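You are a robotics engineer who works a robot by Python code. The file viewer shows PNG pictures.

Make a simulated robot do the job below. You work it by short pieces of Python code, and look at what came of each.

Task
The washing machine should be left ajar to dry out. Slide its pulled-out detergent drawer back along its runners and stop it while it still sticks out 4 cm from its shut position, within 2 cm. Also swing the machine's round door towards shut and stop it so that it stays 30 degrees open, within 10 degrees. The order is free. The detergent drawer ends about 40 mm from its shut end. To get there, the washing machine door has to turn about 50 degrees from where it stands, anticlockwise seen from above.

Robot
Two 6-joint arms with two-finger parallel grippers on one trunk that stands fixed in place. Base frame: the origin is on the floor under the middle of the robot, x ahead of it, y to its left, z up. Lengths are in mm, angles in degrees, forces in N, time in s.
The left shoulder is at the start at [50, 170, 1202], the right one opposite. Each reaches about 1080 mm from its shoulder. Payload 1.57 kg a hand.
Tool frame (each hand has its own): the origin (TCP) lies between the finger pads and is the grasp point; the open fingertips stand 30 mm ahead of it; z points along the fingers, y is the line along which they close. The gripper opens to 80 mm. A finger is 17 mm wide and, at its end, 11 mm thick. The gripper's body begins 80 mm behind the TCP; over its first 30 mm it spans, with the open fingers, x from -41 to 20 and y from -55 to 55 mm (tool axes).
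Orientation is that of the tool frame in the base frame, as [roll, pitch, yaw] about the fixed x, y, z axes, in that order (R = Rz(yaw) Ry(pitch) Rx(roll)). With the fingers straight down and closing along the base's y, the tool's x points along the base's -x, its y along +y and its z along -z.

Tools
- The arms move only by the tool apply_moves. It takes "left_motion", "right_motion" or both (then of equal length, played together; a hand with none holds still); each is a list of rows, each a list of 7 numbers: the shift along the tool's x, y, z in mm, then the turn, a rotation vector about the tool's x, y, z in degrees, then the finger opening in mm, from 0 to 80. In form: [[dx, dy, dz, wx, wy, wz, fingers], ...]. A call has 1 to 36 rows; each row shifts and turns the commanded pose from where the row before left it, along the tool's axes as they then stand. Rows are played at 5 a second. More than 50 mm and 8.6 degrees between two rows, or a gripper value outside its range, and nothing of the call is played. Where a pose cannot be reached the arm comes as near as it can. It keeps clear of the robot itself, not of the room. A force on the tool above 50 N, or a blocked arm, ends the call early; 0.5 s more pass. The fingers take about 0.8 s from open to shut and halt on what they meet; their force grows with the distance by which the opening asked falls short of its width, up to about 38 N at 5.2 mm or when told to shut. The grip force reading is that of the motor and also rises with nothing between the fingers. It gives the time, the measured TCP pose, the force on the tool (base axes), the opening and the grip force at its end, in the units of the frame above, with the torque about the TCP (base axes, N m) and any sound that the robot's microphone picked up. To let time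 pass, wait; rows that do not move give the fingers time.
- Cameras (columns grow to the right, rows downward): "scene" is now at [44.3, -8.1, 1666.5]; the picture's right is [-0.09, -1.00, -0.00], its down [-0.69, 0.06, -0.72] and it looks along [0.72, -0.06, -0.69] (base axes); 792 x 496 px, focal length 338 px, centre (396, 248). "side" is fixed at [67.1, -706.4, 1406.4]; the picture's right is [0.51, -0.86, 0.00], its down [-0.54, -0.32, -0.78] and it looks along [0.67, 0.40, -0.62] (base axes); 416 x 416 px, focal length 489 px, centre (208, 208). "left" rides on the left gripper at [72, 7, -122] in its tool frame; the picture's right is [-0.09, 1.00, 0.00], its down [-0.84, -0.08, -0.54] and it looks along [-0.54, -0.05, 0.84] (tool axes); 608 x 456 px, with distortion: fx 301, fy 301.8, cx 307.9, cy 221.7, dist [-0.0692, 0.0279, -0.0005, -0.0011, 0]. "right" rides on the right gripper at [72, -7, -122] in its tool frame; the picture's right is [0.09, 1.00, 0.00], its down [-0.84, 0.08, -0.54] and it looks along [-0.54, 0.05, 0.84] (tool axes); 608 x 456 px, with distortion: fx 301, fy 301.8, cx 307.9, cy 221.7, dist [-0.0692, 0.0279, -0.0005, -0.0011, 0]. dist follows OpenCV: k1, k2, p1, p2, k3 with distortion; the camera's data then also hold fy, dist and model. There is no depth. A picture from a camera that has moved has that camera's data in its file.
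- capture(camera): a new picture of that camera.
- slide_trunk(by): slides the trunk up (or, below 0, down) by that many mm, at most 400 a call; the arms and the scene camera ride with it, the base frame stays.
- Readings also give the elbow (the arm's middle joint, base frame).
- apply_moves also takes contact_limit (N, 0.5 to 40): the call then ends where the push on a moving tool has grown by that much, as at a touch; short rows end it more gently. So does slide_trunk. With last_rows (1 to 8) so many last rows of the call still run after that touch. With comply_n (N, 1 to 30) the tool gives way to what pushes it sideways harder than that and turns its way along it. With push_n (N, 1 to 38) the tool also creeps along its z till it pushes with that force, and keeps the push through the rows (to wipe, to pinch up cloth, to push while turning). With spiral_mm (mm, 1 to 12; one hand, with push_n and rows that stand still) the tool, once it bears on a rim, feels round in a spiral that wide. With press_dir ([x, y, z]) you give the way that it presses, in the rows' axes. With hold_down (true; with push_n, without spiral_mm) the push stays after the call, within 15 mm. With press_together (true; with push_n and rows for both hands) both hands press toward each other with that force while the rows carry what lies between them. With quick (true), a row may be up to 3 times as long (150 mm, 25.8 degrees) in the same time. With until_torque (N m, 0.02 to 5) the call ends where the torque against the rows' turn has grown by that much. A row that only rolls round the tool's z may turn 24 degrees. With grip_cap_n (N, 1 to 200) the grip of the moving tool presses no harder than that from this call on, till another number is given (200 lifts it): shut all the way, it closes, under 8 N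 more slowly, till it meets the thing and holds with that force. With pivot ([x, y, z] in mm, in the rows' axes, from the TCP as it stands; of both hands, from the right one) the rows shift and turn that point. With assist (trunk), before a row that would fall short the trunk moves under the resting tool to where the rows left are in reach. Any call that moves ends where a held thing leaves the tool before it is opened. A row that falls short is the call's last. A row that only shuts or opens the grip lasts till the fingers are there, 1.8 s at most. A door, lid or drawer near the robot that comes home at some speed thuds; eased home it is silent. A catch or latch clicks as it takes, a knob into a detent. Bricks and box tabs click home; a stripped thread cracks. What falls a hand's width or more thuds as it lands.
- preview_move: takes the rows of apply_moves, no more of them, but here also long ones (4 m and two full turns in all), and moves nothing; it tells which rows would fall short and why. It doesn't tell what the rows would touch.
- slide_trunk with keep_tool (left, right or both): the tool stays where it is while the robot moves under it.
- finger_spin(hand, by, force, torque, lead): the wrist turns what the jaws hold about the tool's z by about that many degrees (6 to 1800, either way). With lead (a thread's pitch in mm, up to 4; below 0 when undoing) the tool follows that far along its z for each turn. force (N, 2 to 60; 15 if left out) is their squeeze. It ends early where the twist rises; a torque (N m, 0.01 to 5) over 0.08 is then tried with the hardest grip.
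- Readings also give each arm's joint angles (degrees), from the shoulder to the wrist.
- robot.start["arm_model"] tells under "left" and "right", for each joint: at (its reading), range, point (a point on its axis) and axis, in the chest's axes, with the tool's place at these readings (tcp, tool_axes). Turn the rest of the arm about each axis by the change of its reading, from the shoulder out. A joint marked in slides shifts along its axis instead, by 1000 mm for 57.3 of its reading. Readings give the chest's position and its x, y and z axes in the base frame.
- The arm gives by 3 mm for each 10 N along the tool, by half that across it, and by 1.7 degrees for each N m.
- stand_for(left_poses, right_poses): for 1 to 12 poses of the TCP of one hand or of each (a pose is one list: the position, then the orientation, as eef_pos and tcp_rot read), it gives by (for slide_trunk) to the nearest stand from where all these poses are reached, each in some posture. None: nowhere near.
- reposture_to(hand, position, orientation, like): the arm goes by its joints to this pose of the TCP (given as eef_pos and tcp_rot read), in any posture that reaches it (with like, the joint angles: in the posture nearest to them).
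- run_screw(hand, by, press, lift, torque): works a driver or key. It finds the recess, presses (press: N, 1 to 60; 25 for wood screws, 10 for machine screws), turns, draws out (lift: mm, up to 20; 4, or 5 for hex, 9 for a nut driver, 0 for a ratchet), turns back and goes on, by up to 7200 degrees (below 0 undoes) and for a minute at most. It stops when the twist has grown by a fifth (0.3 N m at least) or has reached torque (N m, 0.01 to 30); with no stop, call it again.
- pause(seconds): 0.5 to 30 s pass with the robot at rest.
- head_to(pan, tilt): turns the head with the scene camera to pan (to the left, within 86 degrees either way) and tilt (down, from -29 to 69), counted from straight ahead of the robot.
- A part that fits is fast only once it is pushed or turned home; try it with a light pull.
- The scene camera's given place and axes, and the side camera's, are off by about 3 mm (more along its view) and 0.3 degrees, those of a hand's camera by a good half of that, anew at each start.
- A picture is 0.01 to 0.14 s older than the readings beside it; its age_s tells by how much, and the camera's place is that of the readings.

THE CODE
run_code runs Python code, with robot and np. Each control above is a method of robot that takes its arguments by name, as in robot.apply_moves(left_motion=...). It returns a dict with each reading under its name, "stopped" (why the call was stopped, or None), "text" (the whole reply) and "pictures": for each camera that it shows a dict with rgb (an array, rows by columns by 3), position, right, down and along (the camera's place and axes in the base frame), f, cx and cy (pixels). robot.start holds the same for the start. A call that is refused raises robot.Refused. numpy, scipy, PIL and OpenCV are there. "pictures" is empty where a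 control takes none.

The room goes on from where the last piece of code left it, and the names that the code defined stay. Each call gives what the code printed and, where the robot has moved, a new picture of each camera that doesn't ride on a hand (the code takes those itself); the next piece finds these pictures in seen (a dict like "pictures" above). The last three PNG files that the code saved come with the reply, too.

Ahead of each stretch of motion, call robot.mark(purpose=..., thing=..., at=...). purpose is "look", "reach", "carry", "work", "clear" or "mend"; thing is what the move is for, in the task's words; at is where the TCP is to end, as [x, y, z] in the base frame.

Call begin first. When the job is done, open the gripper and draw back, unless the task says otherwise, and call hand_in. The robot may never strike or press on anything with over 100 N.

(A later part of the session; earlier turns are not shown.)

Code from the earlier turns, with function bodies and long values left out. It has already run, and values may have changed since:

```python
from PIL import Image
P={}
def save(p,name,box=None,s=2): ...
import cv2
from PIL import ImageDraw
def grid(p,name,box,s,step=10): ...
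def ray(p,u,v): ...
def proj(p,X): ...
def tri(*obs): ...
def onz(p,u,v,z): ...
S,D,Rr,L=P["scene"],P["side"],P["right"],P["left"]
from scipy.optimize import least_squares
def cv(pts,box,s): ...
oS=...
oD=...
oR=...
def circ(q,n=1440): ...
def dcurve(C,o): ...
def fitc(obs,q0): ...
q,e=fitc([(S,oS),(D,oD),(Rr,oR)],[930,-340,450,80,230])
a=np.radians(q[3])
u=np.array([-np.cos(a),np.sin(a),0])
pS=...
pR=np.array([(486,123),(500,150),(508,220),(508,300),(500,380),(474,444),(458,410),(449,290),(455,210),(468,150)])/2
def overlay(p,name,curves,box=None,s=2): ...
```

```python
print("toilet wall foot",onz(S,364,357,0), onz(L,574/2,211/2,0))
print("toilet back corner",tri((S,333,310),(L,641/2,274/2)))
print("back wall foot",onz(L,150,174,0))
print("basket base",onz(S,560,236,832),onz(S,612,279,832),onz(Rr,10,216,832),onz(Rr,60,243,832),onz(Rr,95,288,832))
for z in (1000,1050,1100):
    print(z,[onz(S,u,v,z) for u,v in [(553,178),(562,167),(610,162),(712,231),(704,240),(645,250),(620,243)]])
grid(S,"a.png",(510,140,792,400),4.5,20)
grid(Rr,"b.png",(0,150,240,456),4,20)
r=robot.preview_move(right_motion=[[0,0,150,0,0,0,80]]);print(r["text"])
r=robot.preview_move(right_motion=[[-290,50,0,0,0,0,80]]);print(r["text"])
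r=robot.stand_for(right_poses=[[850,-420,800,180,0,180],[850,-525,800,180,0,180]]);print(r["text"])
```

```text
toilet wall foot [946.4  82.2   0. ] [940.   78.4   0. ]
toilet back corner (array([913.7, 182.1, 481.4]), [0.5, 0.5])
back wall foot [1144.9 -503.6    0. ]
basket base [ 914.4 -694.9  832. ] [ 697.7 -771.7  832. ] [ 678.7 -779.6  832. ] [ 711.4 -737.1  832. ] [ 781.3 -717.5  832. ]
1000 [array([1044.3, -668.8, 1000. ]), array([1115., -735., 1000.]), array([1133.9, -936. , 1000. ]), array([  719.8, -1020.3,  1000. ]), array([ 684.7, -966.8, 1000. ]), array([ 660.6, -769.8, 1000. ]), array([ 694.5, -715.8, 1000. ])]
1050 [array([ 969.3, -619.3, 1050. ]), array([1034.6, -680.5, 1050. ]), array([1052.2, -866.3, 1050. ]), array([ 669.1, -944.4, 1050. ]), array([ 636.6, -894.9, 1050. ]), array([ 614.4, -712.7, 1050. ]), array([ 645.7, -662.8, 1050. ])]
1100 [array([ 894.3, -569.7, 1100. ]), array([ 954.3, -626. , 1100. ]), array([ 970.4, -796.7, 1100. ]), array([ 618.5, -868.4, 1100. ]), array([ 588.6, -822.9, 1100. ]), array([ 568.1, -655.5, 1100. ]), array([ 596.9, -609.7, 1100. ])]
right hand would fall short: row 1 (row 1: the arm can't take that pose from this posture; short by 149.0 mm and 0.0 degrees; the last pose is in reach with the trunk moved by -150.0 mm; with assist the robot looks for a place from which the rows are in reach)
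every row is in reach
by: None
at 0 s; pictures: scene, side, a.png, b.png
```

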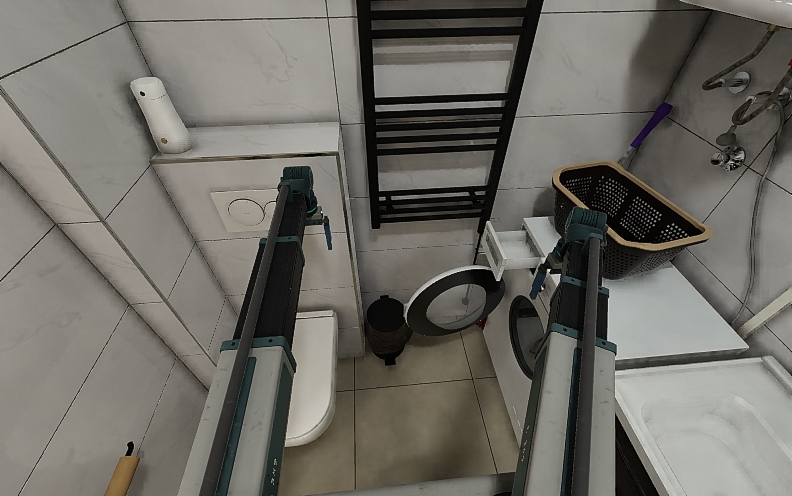

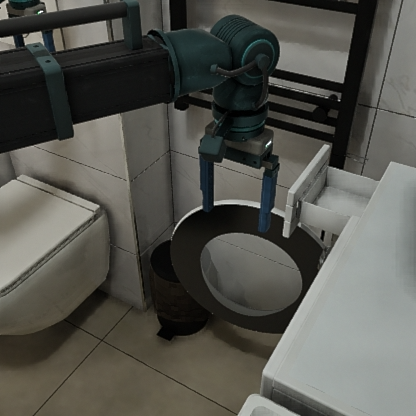

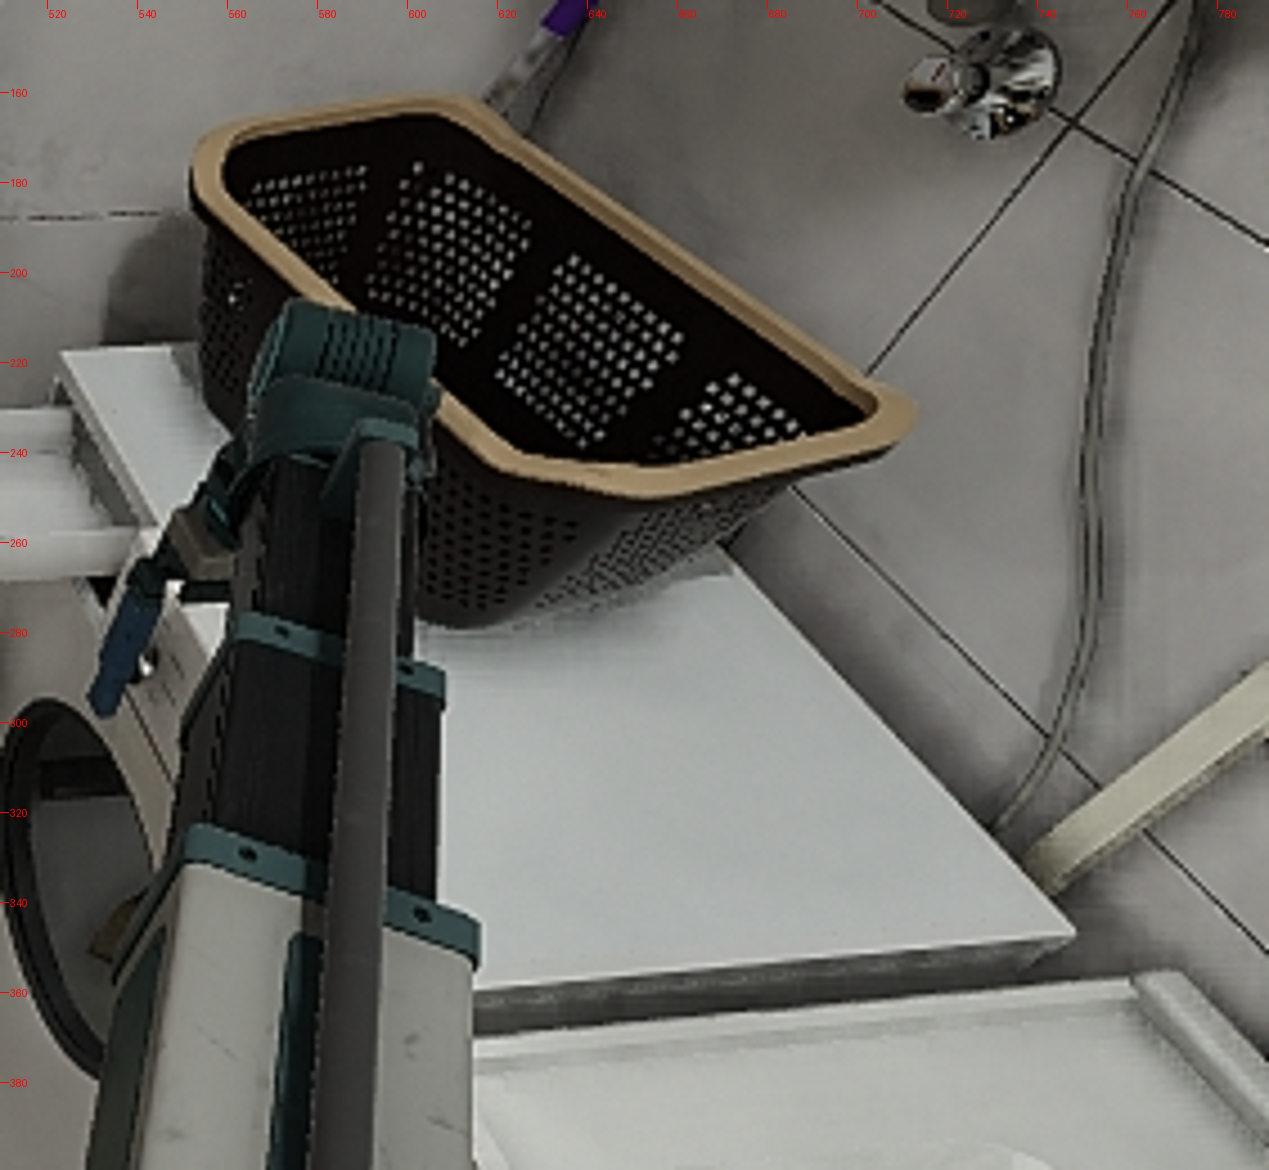

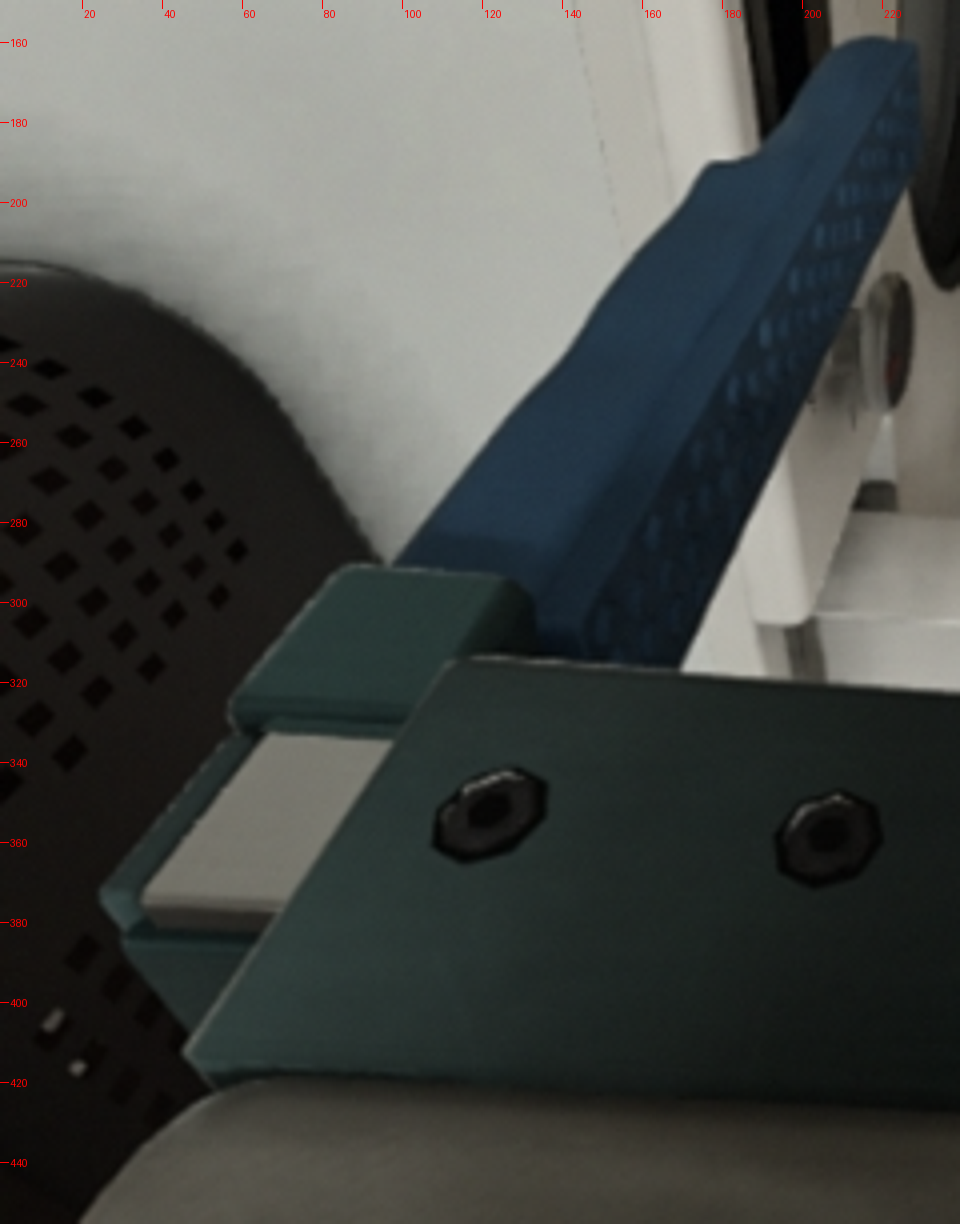

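```python
from scipy.spatial.transform import Rotation as Ro, Slerp
for n,(u,v) in dict(panel_front=(202.2,305.6),panel_back=(189.6,305.6),dr_out=(299.8,314.9),dr_in=(290,314.9)).items(): print("R",n,onz(Rr,u,v,830))
for n,(u,v) in dict(panel_front=(352.4,215.3),panel_back=(360,217.5),dr_out=(288.2,191.5),dr_in=(294,193),far_out=(324.2,143.6),far_in=(329.8,145.2),panel_near=(263.3,371.7),panel_mid=(325.5,260),mach_far=(391.1,161.3)).items(): print("D",n,onz(D,u,v,830))
st=robot.start
def pose(r): return np.array(r["right_eef_pos"],float),Ro.from_euler("xyz",r["right_tcp_rot"],degrees=True)
LW=220.
def rows_from(p0,R0,seq):
    rows=[]
    for p,R,g in seq:
        rows.append([*R0.inv().apply(p-p0),*(R0.inv()*R).as_rotvec(degrees=True),g]);p0,R0=p,R
    return [[float(x) for x in r] for r in rows]
def zt(R): return R.apply([0,0,1.])
def glide(p0,R0,xy,R1,g0,g1,n,via=None):
    # TCP goes in xy (optionally by a Bezier control point); z follows from the wrist's fixed height
    wz=(p0-LW*zt(R0))[2];sl=Slerp([0,1],Ro.concatenate([R0,R1]));seq=[]
    xy=np.array(xy,float);c=(p0[:2]+xy)/2 if via is None else np.array(via,float)
    for i in range(1,n+1):
        t=i/n;s=t*t*(3-2*t);R=sl(s);q=(1-s)**2*p0[:2]+2*s*(1-s)*c+s*s*xy
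        seq.append((np.array([*q,wz+LW*zt(R)[2]]),R,g0+(g1-g0)*min(1,t*1.6)))
    return seq
Rdown=Ro.from_euler("xyz",[180,0,180],degrees=True)
Rdr=Ro.from_euler("x",-8,degrees=True)*Ro.from_euler("y",-25,degrees=True)*Rdown
print(Rdr.as_matrix().round(3))
p0,R0=pose(st)
seq1=glide(p0,R0,[902,-408],Rdr,80,0,14)
rows1=rows_from(p0,R0,seq1)
print(seq1[-1][0],"tip",seq1[-1][0]+30*zt(Rdr))
print(robot.preview_move(right_motion=rows_from(p0,R0,seq1+[(seq1[-1][0]+[0,-130,0],Rdr,0)]))["text"])
```

```text
R panel_front [ 801.  -582.4  830. ]
R panel_back [ 802.9 -599.3  830. ]
R dr_out [ 806.2 -452.7  830. ]
R dr_in [ 807.4 -465.8  830. ]
D panel_front [ 807.3 -580.3  830. ]
D panel_back [ 808.1 -594.3  830. ]
D dr_out [ 815.2 -448.3  830. ]
D dr_in [ 816.4 -460.1  830. ]
D far_out [1024.8 -446.1  830. ]
D far_in [1024.6 -459.4  830. ]
D panel_near [ 426.2 -579.8  830. ]
D panel_mid [ 669.6 -578.   830. ]
D mach_far [1028.1 -595.2  830. ]
[[-0.906  0.     0.423]
 [-0.059  0.99  -0.126]
 [-0.419 -0.139 -0.897]]
[ 902.         -408.         1002.25204421] tip [ 914.67854785 -411.78400995  975.32741435]
every row is in reach
at 0 s; pictures: scene, side
```

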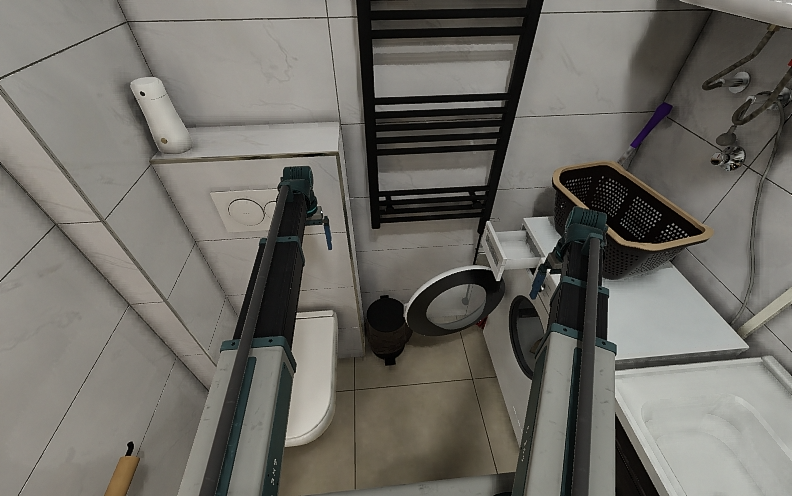

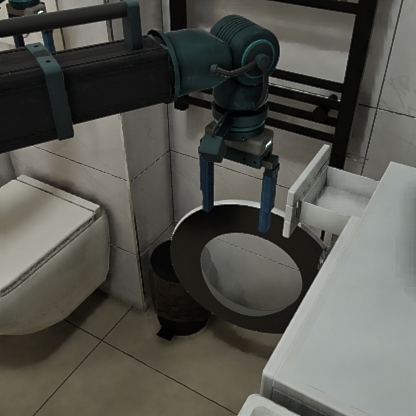

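```python
robot.mark(purpose="reach",thing="detergent drawer",at=[902,-408,834])
r=robot.apply_moves(right_motion=rows1);print(r["text"])
H1=robot.capture(camera="right")["pictures"]["right"]
plate=[(814,-449,831),(1023,-448,831),(1023,-461,831),(814,-462,831),(814,-449,831),(814,-449,713)]
overlay(H1,"a.png",[(plate,"red"),(circ([888,-347,474,80,225]),"lime")])
```

```text
t: 3.8
left_eef_pos: [793.5, 169.0, 978.7]
left_tcp_rot: [180.0, 0.0, -179.9]
left_wrist_force: [0.5, 0.7, 0.4]
left_ft_torque: [0.02, 0.03, -0.03]
left_gripper_width: 79.9
left_grasp_force: 0.0
left_joint angles: [0.0, 0.0, 11.6, 7.9, 0.0, -89.8, 0.0]
left_elbow: [692.0, 172.7, 1201.2]
right_eef_pos: [900.6, -407.1, 1002.2]
right_tcp_rot: [-171.1, 24.6, -176.5]
right_wrist_force: [-0.4, 0.5, -0.1]
right_ft_torque: [-0.03, 0.0, 0.01]
right_gripper_width: 0.0
right_grasp_force: 26.3
right_joint angles: [15.4, 0.0, 11.0, 11.0, -0.9, -63.8, -16.7]
right_elbow: [709.7, -352.8, 1199.3]
right joints allow a turn about the tool's z of: [190.0, -150.0]
trunk travel left (down, up): [-707.0, 263.0]
chest position: [2.7, -1.0, 1201.1]
chest axes: [[1.0, 0.0, -0.0018], [0.0, 1.0, 0.0003], [0.0018, -0.0003, 1.0]]
head pan, tilt: [-5.1, 43.9]
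at 4 s; pictures: scene, side, a.png
```

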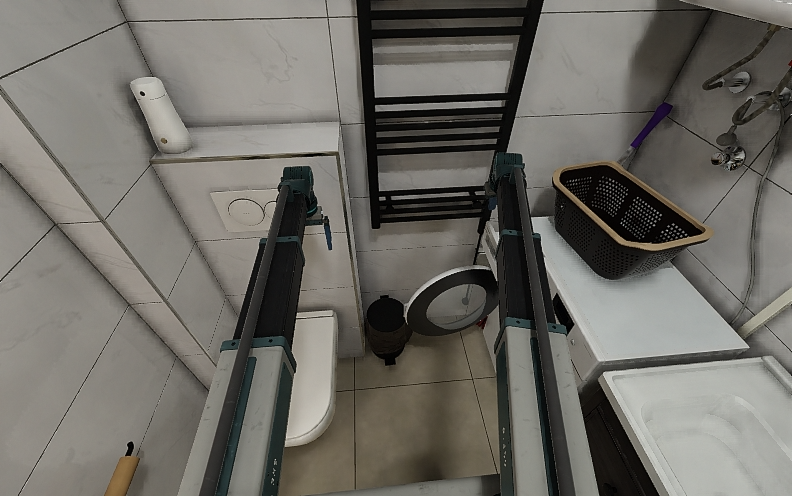

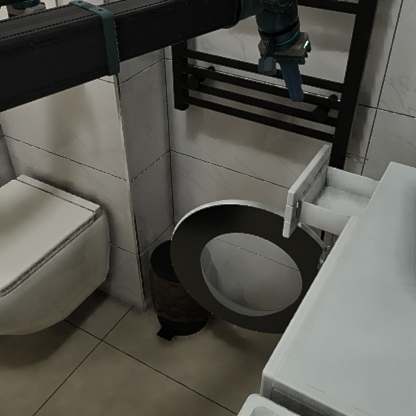

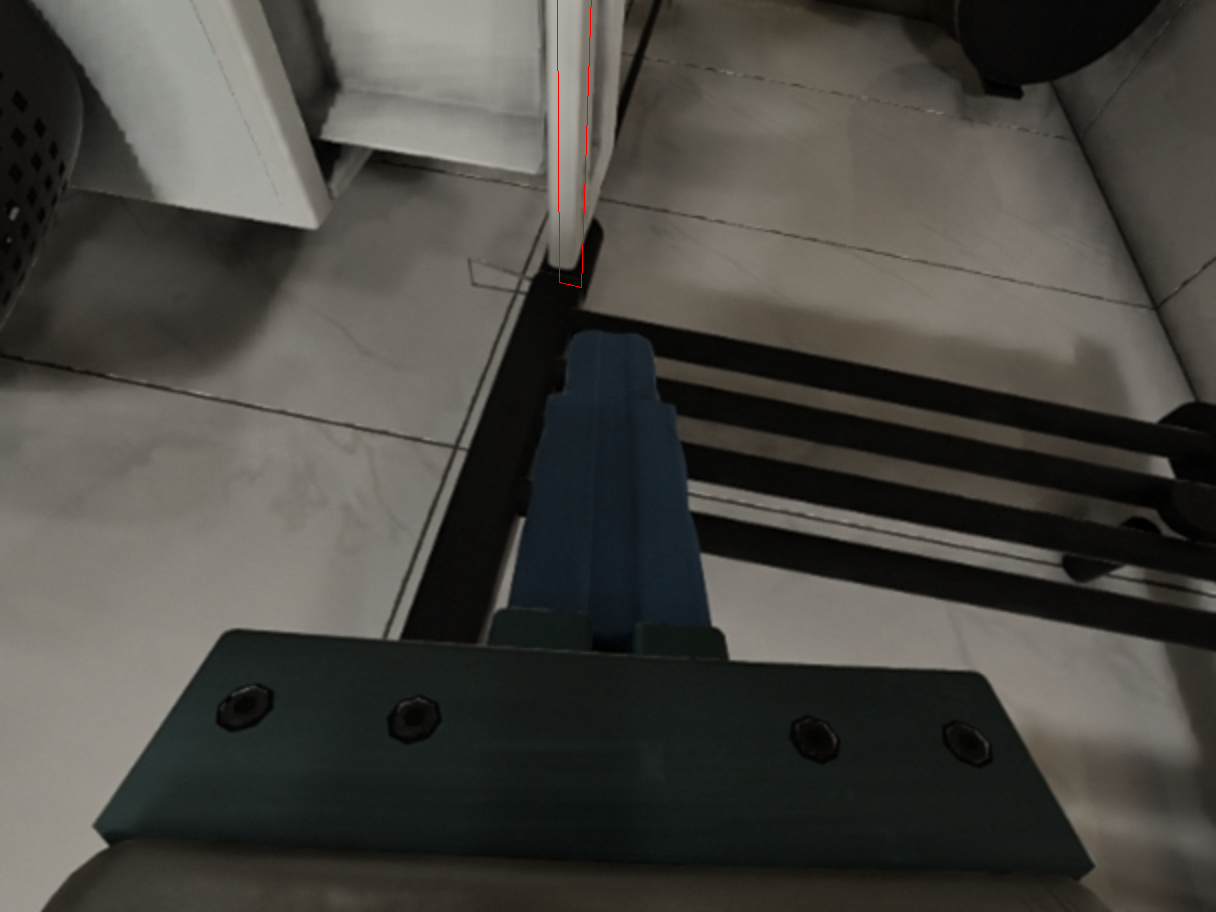

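```python
S1=seen["scene"]
r=robot.slide_trunk(by=-170);print(r["text"])
H2=robot.capture(camera="right")["pictures"]["right"]
S2=robot.capture(camera="scene")["pictures"]["scene"]
overlay(H2,"a.png",[(plate,"red")])
grid(S2,"b.png",(460,90,792,360),4,20)
```

```text
t: 6.1
left_eef_pos: [793.6, 168.8, 808.5]
left_tcp_rot: [180.0, 0.0, -179.9]
left_wrist_force: [-1.2, -1.1, -0.1]
left_ft_torque: [0.02, 0.0, 0.01]
left_gripper_width: 79.9
left_grasp_force: 0.1
left_joint angles: [0.0, 0.0, 11.6, 7.9, 0.0, -89.8, 0.0]
left_elbow: [691.8, 172.2, 1031.3]
right_eef_pos: [901.1, -407.4, 830.7]
right_tcp_rot: [-171.1, 24.6, -176.5]
right_wrist_force: [0.5, -0.1, 0.1]
right_ft_torque: [0.0, 0.02, 0.02]
right_gripper_width: 0.0
right_grasp_force: 26.1
right_joint angles: [15.4, 0.0, 11.0, 11.0, -0.8, -63.8, -16.8]
right_elbow: [709.7, -353.2, 1030.5]
trunk travel left (down, up): [-537.0, 433.0]
chest position: [2.4, -0.9, 1030.5]
chest axes: [[1.0, 0.0, -0.002], [0.0, 1.0, 0.0003], [0.002, -0.0003, 1.0]]
head pan, tilt: [-5.1, 43.9]
at 6 s; pictures: scene, side, a.png, b.png
```

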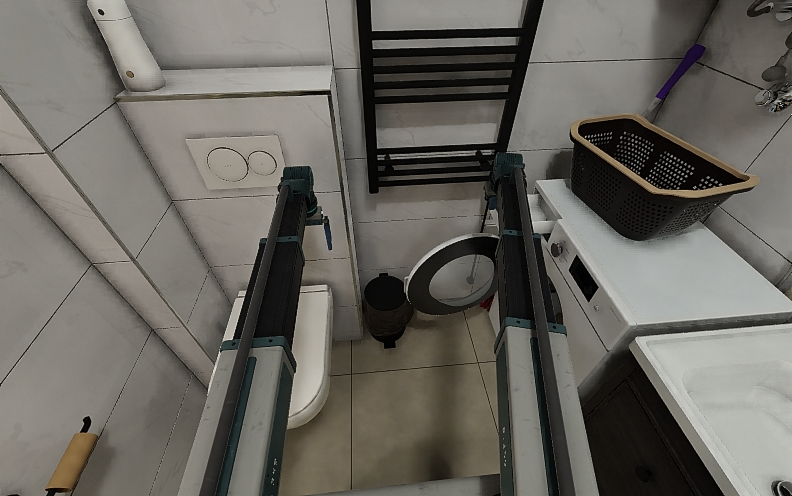

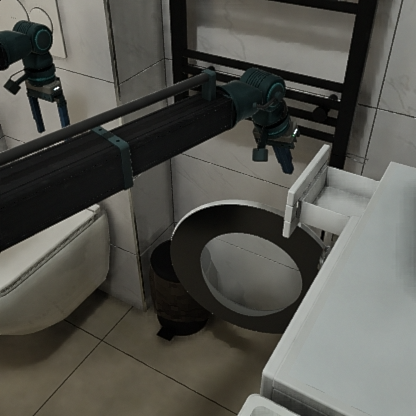

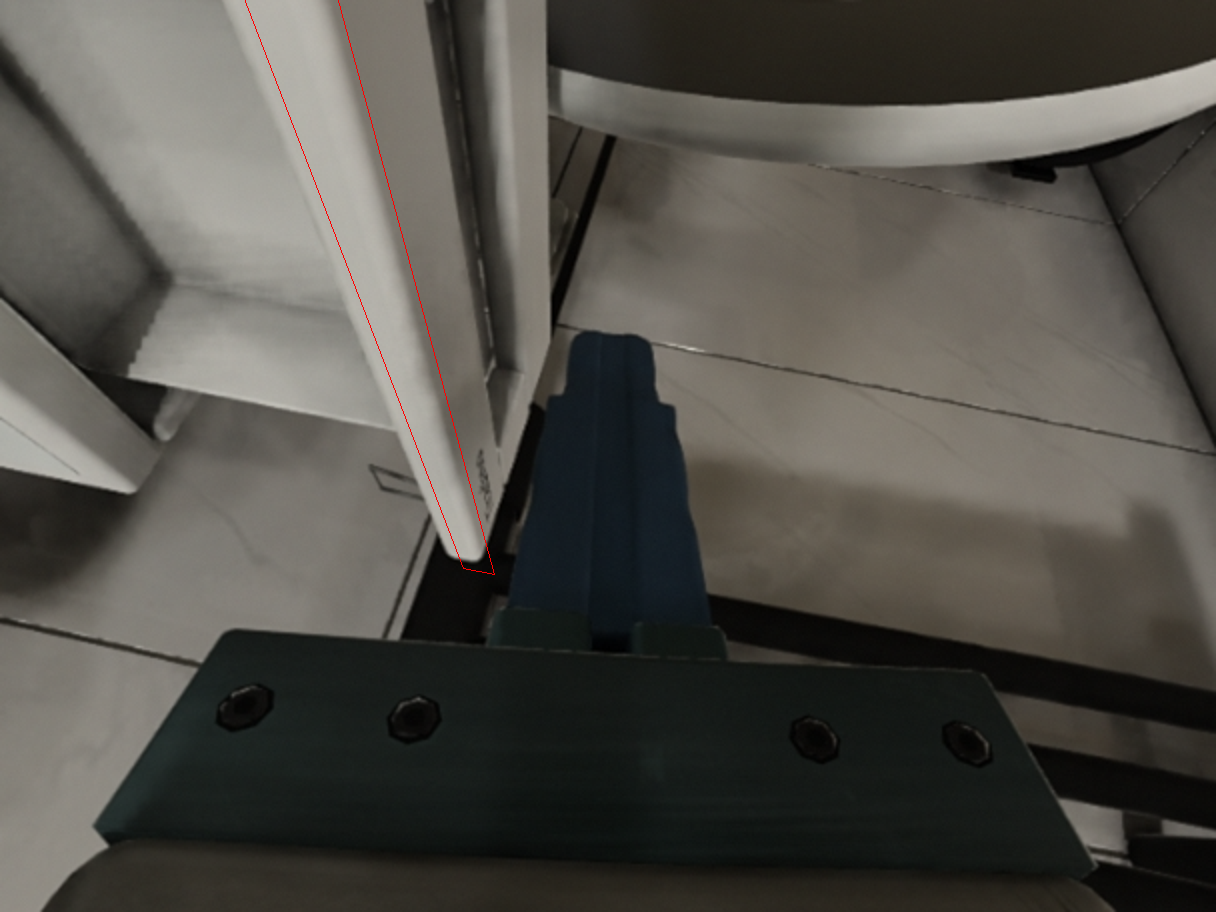

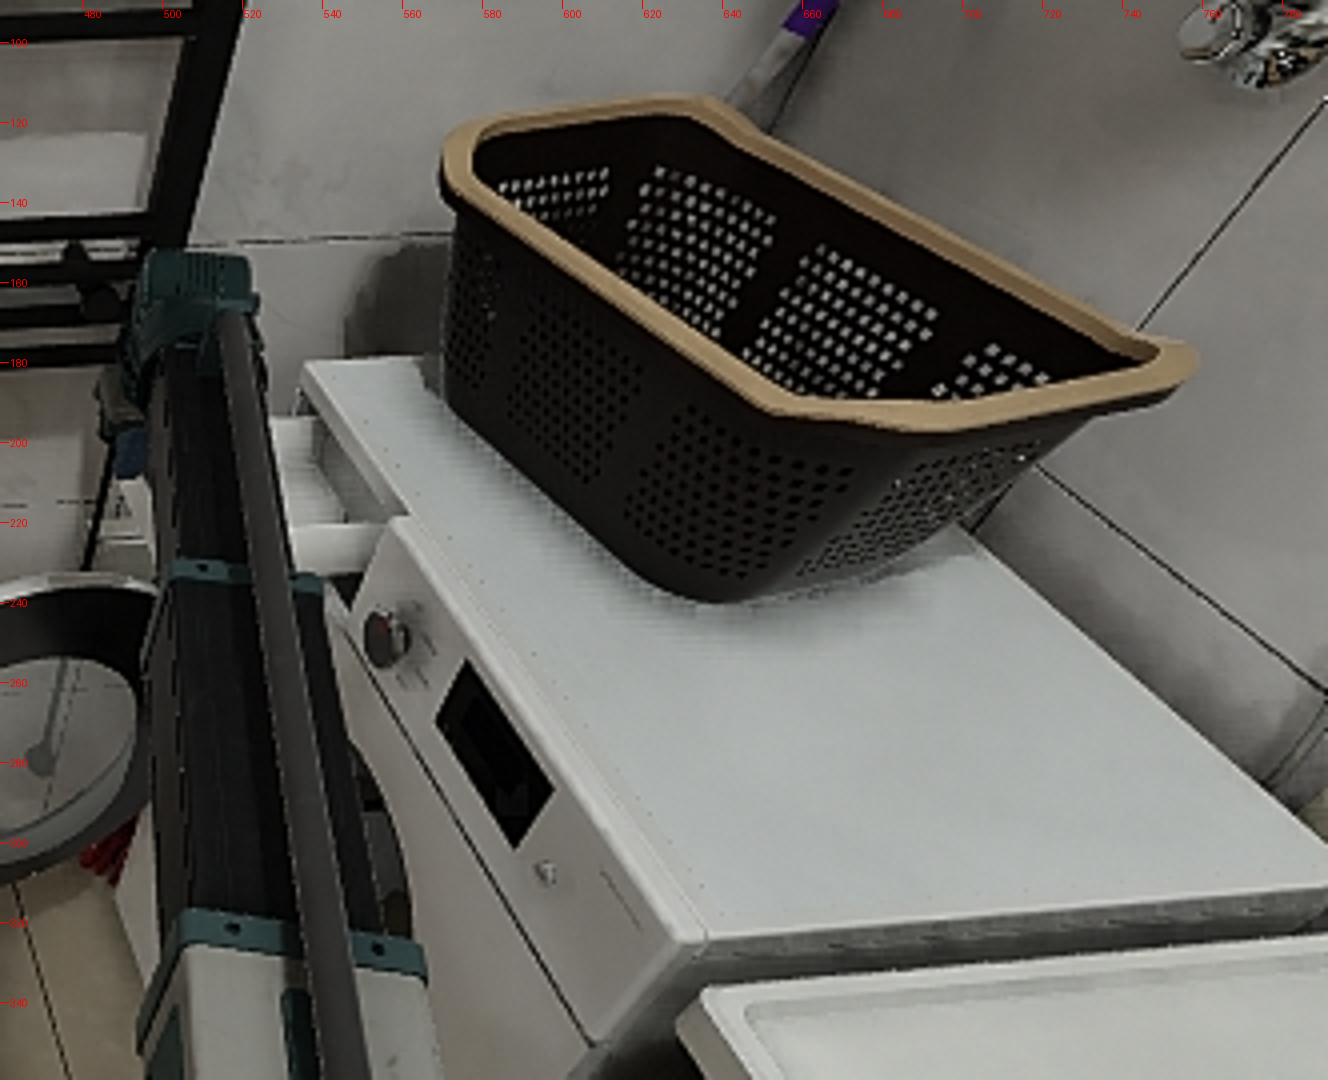

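```python
b1=tri((S1,553,178),(S2,570.5,133));b2=tri((S1,620,243),(S2,652,193));print(b1,b2)
assert b1[0][1]<-605 and b2[0][1]<-620
p0,R0=pose(r)
end=np.array([p0[0],-528.5,p0[2]])
n=24
rows=rows_from(p0,R0,[(p0+(end-p0)*i/n,R0,0) for i in range(1,n+1)])
robot.mark(purpose="work",thing="detergent drawer",at=[float(x) for x in end])
r=robot.apply_moves(right_motion=rows,contact_limit=25);print(r["text"])
H3=robot.capture(camera="right")["pictures"]["right"]
D3=robot.capture(camera="side")["pictures"]["side"]
pl=lambda dy:np.array(plate,float)+[0,dy,0]
overlay(H3,"a.png",[(pl(-92),"red")])
overlay(D3,"b.png",[(pl(-92),"red"),(pl(-132),"lime")],(270,110,416,270),7)
```

```text
(array([1046.2, -670.9,  998.4]), [1.0, 1.0]) (array([ 684.8, -705.4, 1009.9]), [0.4, 0.4])
t: 11.3
left_eef_pos: [793.4, 170.6, 810.1]
left_tcp_rot: [180.0, 0.0, -179.9]
left_wrist_force: [0.0, -0.2, 0.5]
left_ft_torque: [0.01, -0.02, -0.02]
left_gripper_width: 79.9
left_grasp_force: 0.0
left_joint angles: [0.0, 0.0, 11.6, 7.9, 0.0, -89.8, 0.0]
left_elbow: [689.5, 169.5, 1032.2]
right_eef_pos: [902.0, -527.5, 831.6]
right_tcp_rot: [-171.2, 24.6, -176.5]
right_wrist_force: [0.7, 1.6, 1.0]
right_ft_torque: [0.0, 0.0, -0.01]
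right_gripper_width: 0.0
right_grasp_force: 26.0
right_joint angles: [23.5, 0.0, 12.2, 12.2, 3.2, -64.0, -25.8]
right_elbow: [714.8, -456.9, 1027.1]
right joints allow a turn about the tool's z of: [190.0, -140.0]
trunk travel left (down, up): [-537.0, 433.0]
chest position: [1.7, -0.2, 1030.8]
chest axes: [[1.0, 0.0001, -0.0019], [-0.0001, 1.0, 0.0004], [0.0019, -0.0004, 1.0]]
head pan, tilt: [-5.1, 43.9]
at 11 s; pictures: scene, side, a.png, b.png
```

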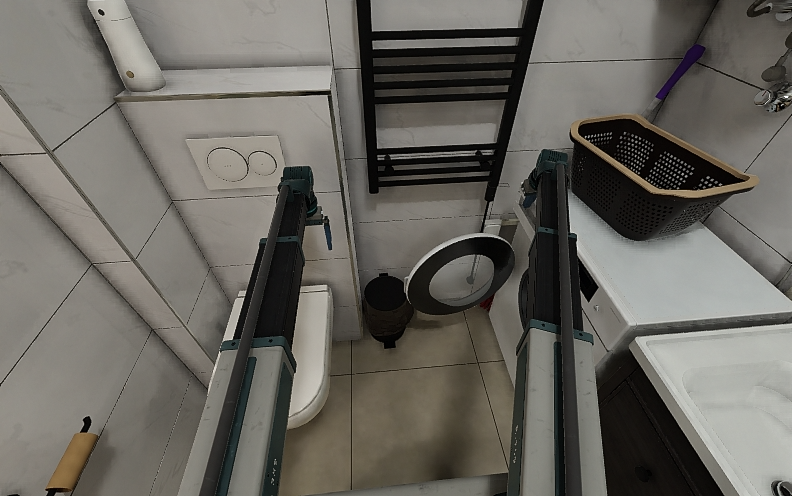

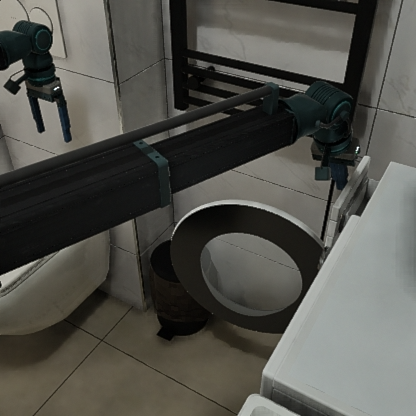

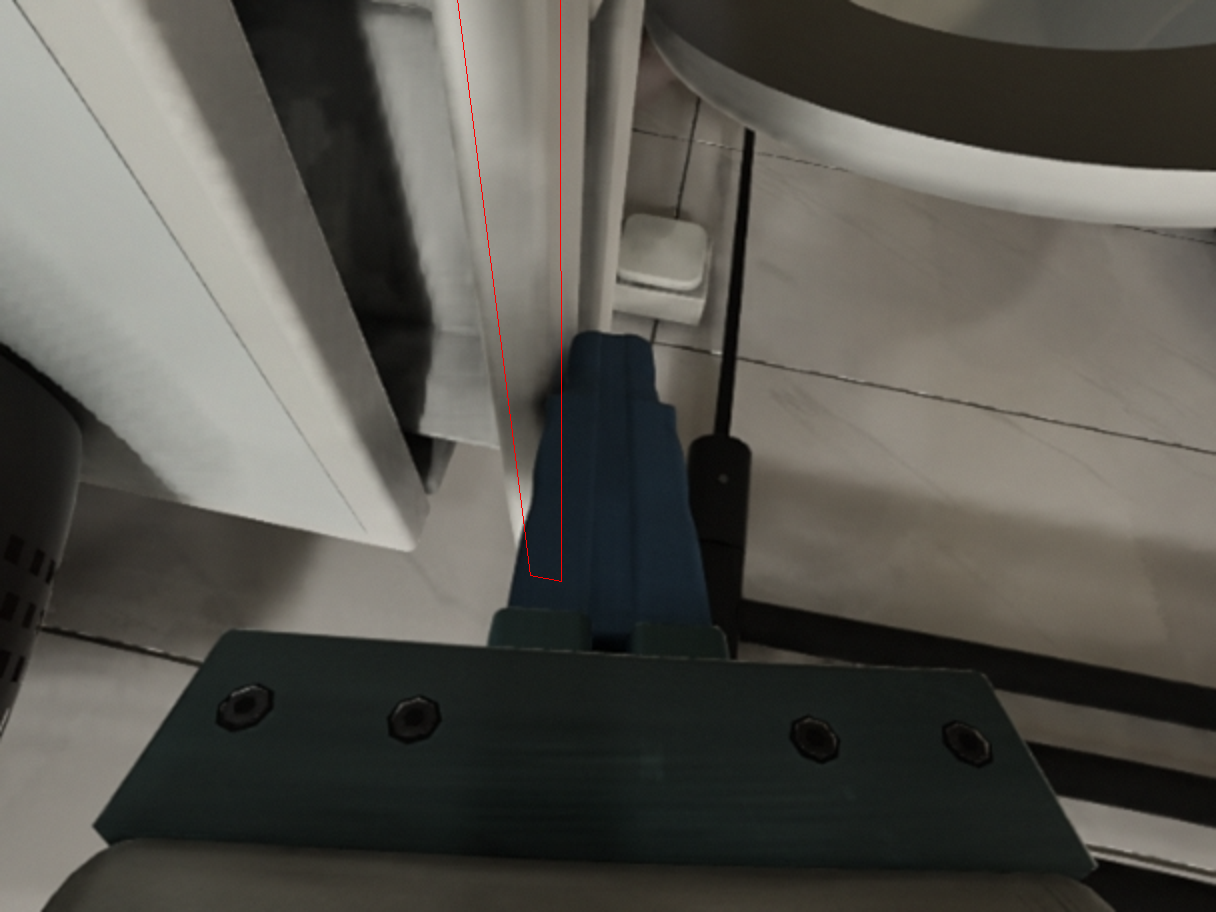

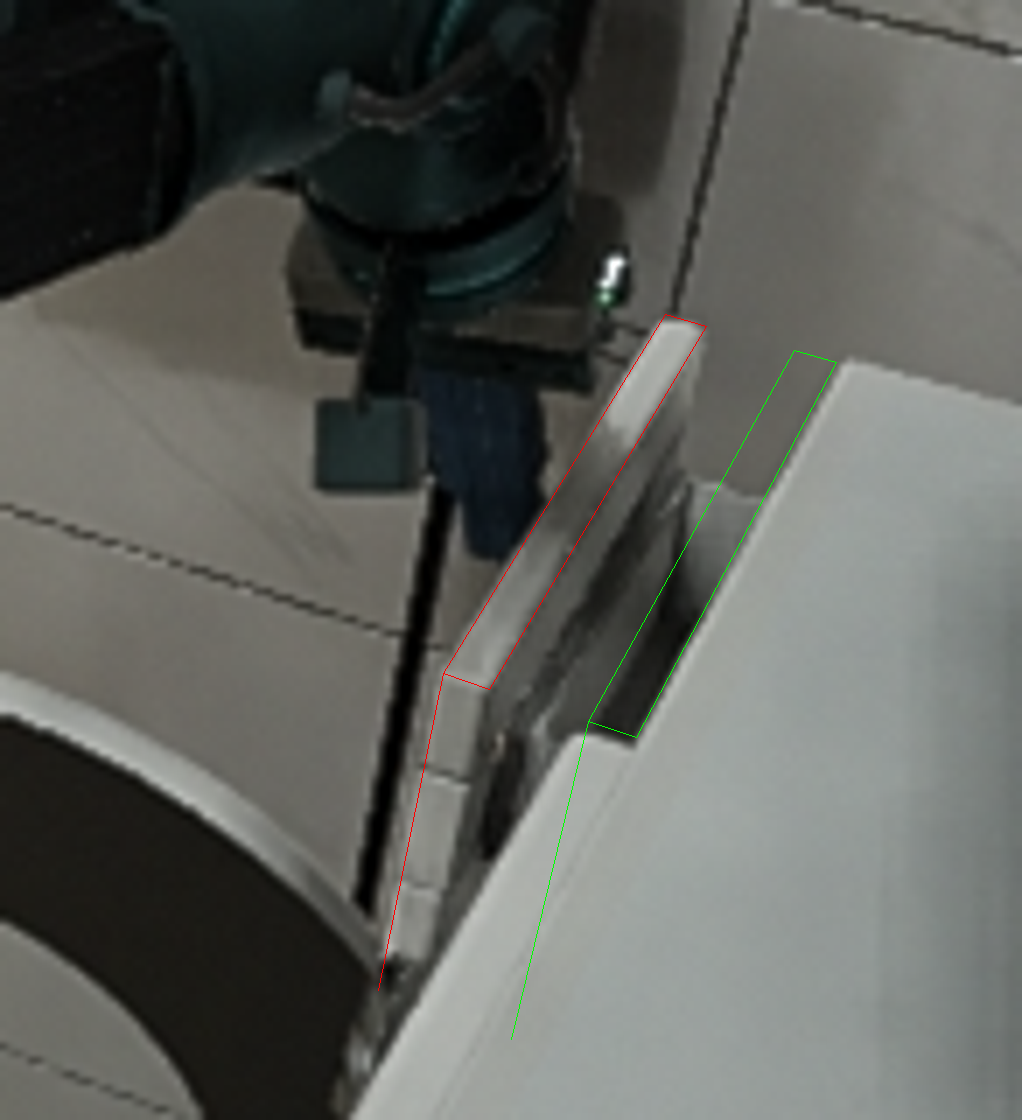

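```python
def Rdoor(th): return Ro.from_euler("z",-th,degrees=True)*Rdown
def un(th):
    a=np.radians(th);return np.array([-np.cos(a),np.sin(a)]),np.array([np.sin(a),np.cos(a)])
u80,n80=un(80)
C80=np.array([884,-348.])
g_xy=C80+70*u80+15*n80
p0,R0=pose(r)
seq=glide(p0,R0,g_xy,Rdoor(80),0,0,16)
seq=[(p,R,float(np.clip((i-4)*12,0,80))) for i,(p,R,g) in enumerate(seq)]
rows=rows_from(p0,R0,seq)
print(g_xy,max(np.linalg.norm(x[3:6]) for x in rows))
pv=robot.preview_move(right_motion=rows)["text"];print(pv)
if "every row" in pv:
    robot.mark(purpose="reach",thing="washing machine door",at=[float(g_xy[0]),float(g_xy[1]),675.])
    r=robot.apply_moves(right_motion=rows);print(r["text"])
    H4=robot.capture(camera="right")["pictures"]["right"]
    L4=robot.capture(camera="left")["pictures"]["left"]
    cs=[(circ([*C80,474,80,225]),"red"),(circ([*(C80+30*n80),474,80,225]),"lime")]
    overlay(H4,"a.png",[(c[150:700],k) for c,k in cs])
    overlay(L4,"b.png",cs)
```

```text
[ 886.61674386 -276.45873462] 7.921087446315659
every row is in reach
t: 14.7
left_eef_pos: [793.4, 170.7, 810.0]
left_tcp_rot: [180.0, 0.0, -179.9]
left_wrist_force: [0.3, -0.9, -0.4]
left_ft_torque: [0.01, 0.03, 0.01]
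left_gripper_width: 79.9
left_grasp_force: 0.0
left_joint angles: [0.0, 0.0, 11.6, 7.9, 0.0, -89.8, 0.0]
left_elbow: [689.5, 169.5, 1032.2]
right_eef_pos: [884.9, -277.1, 808.4]
right_tcp_rot: [180.0, -0.1, 100.2]
right_wrist_force: [-0.1, 0.0, -0.5]
right_ft_torque: [-0.05, -0.01, -0.03]
right_gripper_width: 79.7
right_grasp_force: 0.1
right_joint angles: [7.3, 0.0, 12.6, 12.6, 0.1, -89.9, 72.5]
right_elbow: [784.3, -263.2, 1029.8]
right joints allow a turn about the tool's z of: [100.0, -240.0]
trunk travel left (down, up): [-537.0, 433.0]
chest position: [1.8, 0.0, 1030.8]
chest axes: [[1.0, 0.0, -0.002], [0.0, 1.0, 0.0002], [0.002, -0.0002, 1.0]]
head pan, tilt: [-5.1, 43.9]
at 15 s; pictures: scene, side, a.png, b.png
```

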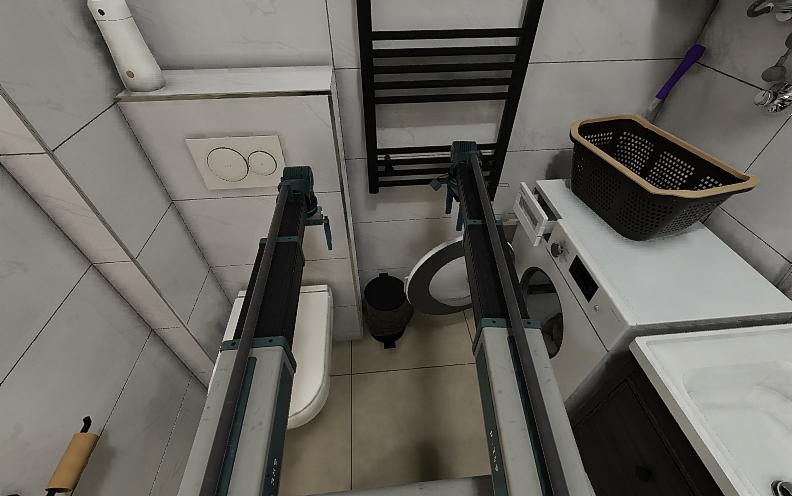

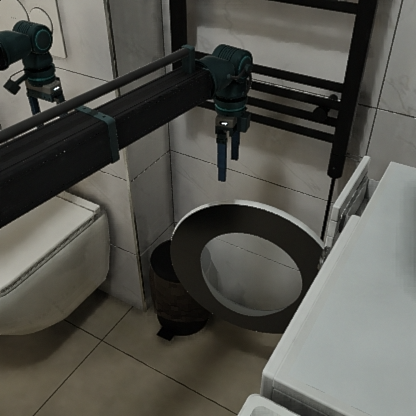

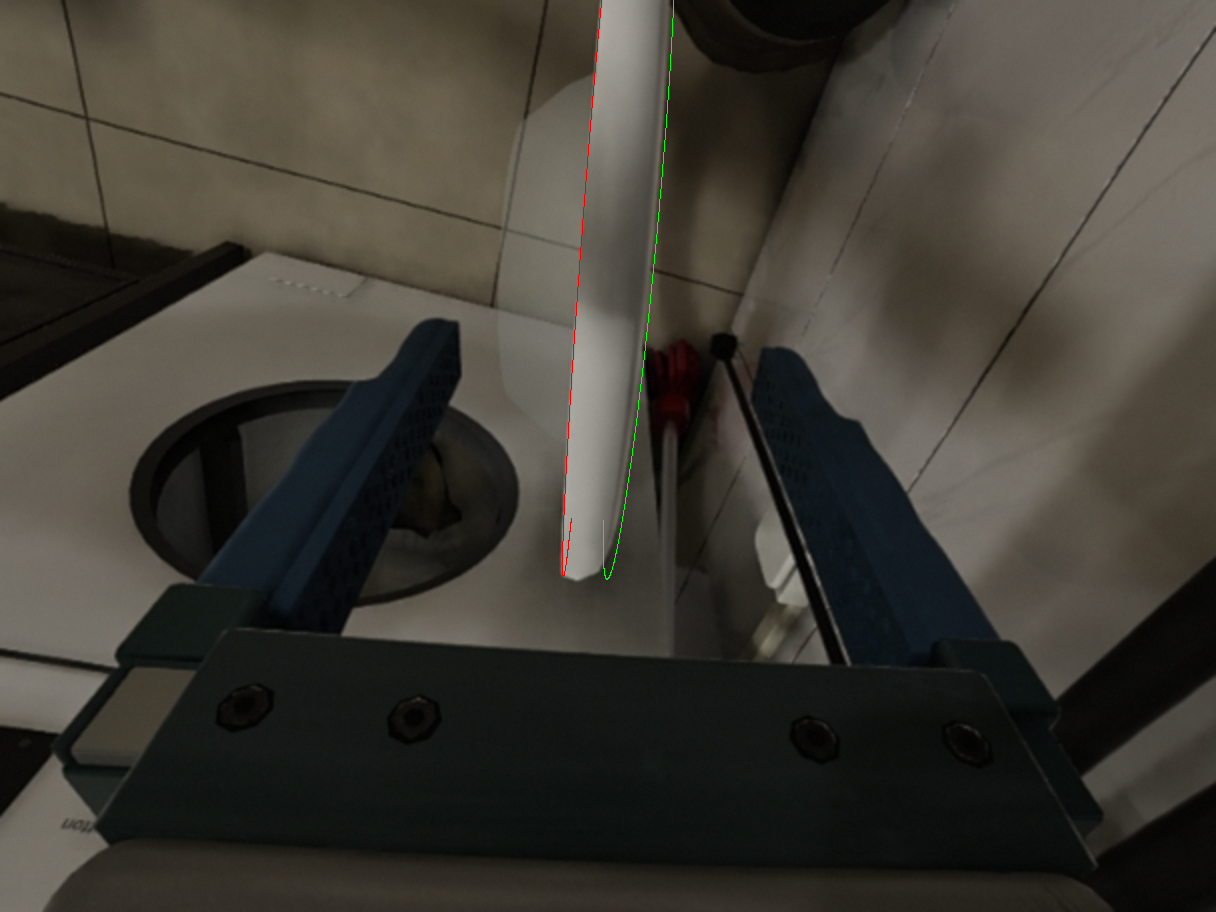

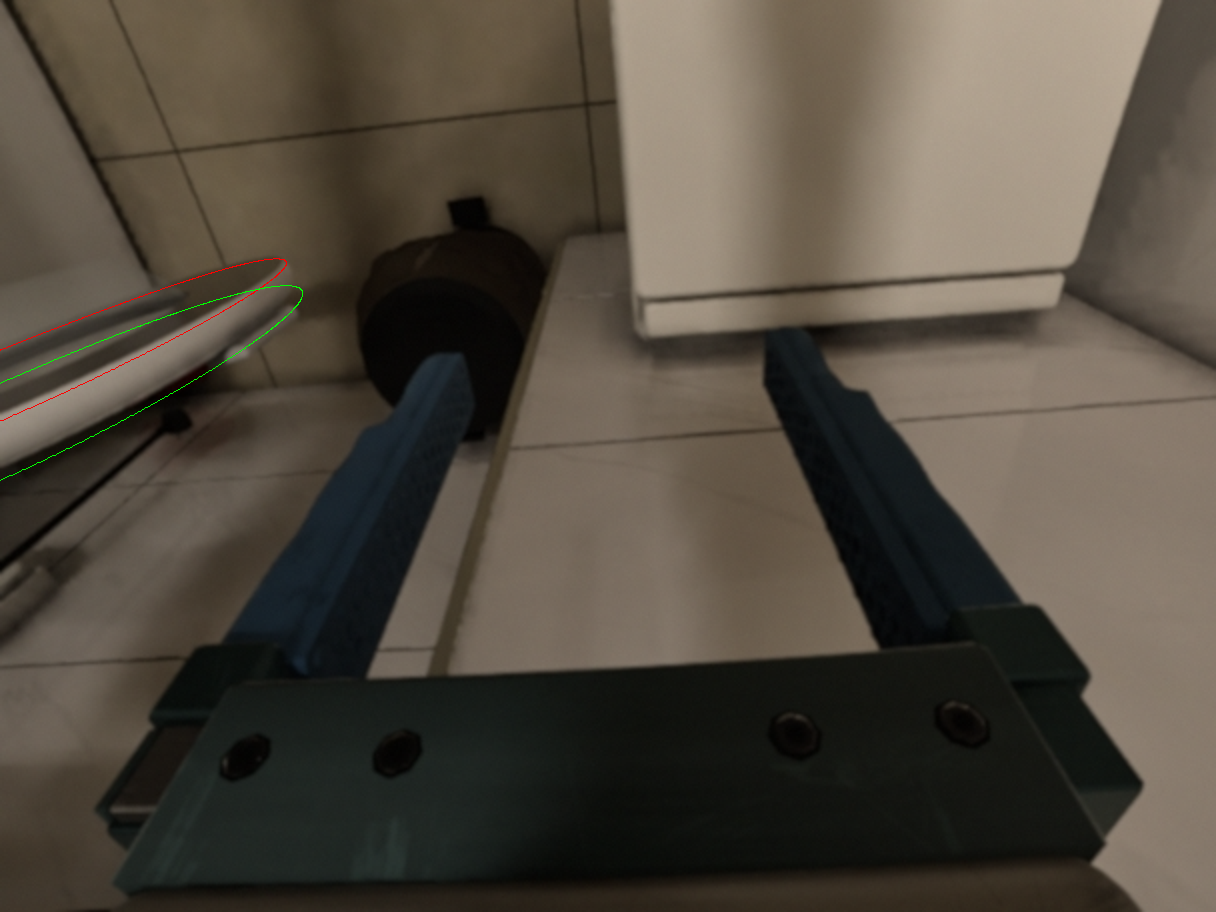

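```python
r=robot.slide_trunk(by=-130);print(r["text"])
H5=robot.capture(camera="right")["pictures"]["right"]
overlay(H5,"a.png",[(c[150:700],k) for c,k in cs])
hinge=np.array([940,-572.])
p0,R0=pose(r)
seq=[];n=26
for i in range(1,n+1):
    t=i/n;s=t*t*(3-2*t);Z=Ro.from_euler("z",50.3*s,degrees=True)
    h=np.array([*hinge,0]);seq.append((h+Z.apply(p0-h),Z*R0,42.))
rowsD=rows_from(p0,R0,seq);endD=seq[-1][0]
print(endD,robot.preview_move(right_motion=rowsD)["text"])
```

```text
t: 16.7
left_eef_pos: [793.0, 170.9, 679.8]
left_tcp_rot: [180.0, 0.0, -179.9]
left_wrist_force: [-1.1, 0.2, 0.3]
left_ft_torque: [0.03, 0.02, -0.03]
left_gripper_width: 79.9
left_grasp_force: 0.1
left_joint angles: [0.0, 0.0, 11.6, 7.9, 0.0, -89.8, 0.0]
left_elbow: [689.7, 168.7, 898.5]
right_eef_pos: [885.2, -276.4, 679.2]
right_tcp_rot: [-179.9, -0.1, 100.2]
right_wrist_force: [-0.1, -0.4, -0.6]
right_ft_torque: [-0.01, 0.03, 0.0]
right_gripper_width: 79.7
right_grasp_force: 0.0
right_joint angles: [7.3, 0.0, 12.6, 12.6, 0.1, -89.9, 72.4]
right_elbow: [784.8, -265.4, 900.9]
trunk travel left (down, up): [-407.0, 563.0]
chest position: [1.8, 0.1, 901.7]
chest axes: [[1.0, 0.0, -0.0019], [0.0, 1.0, 0.0002], [0.0019, -0.0002, 1.0]]
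head pan, tilt: [-5.1, 43.9]
[ 677.56101513 -425.34332876  679.2       ] every row is in reach
at 17 s; pictures: scene, side, a.png
```

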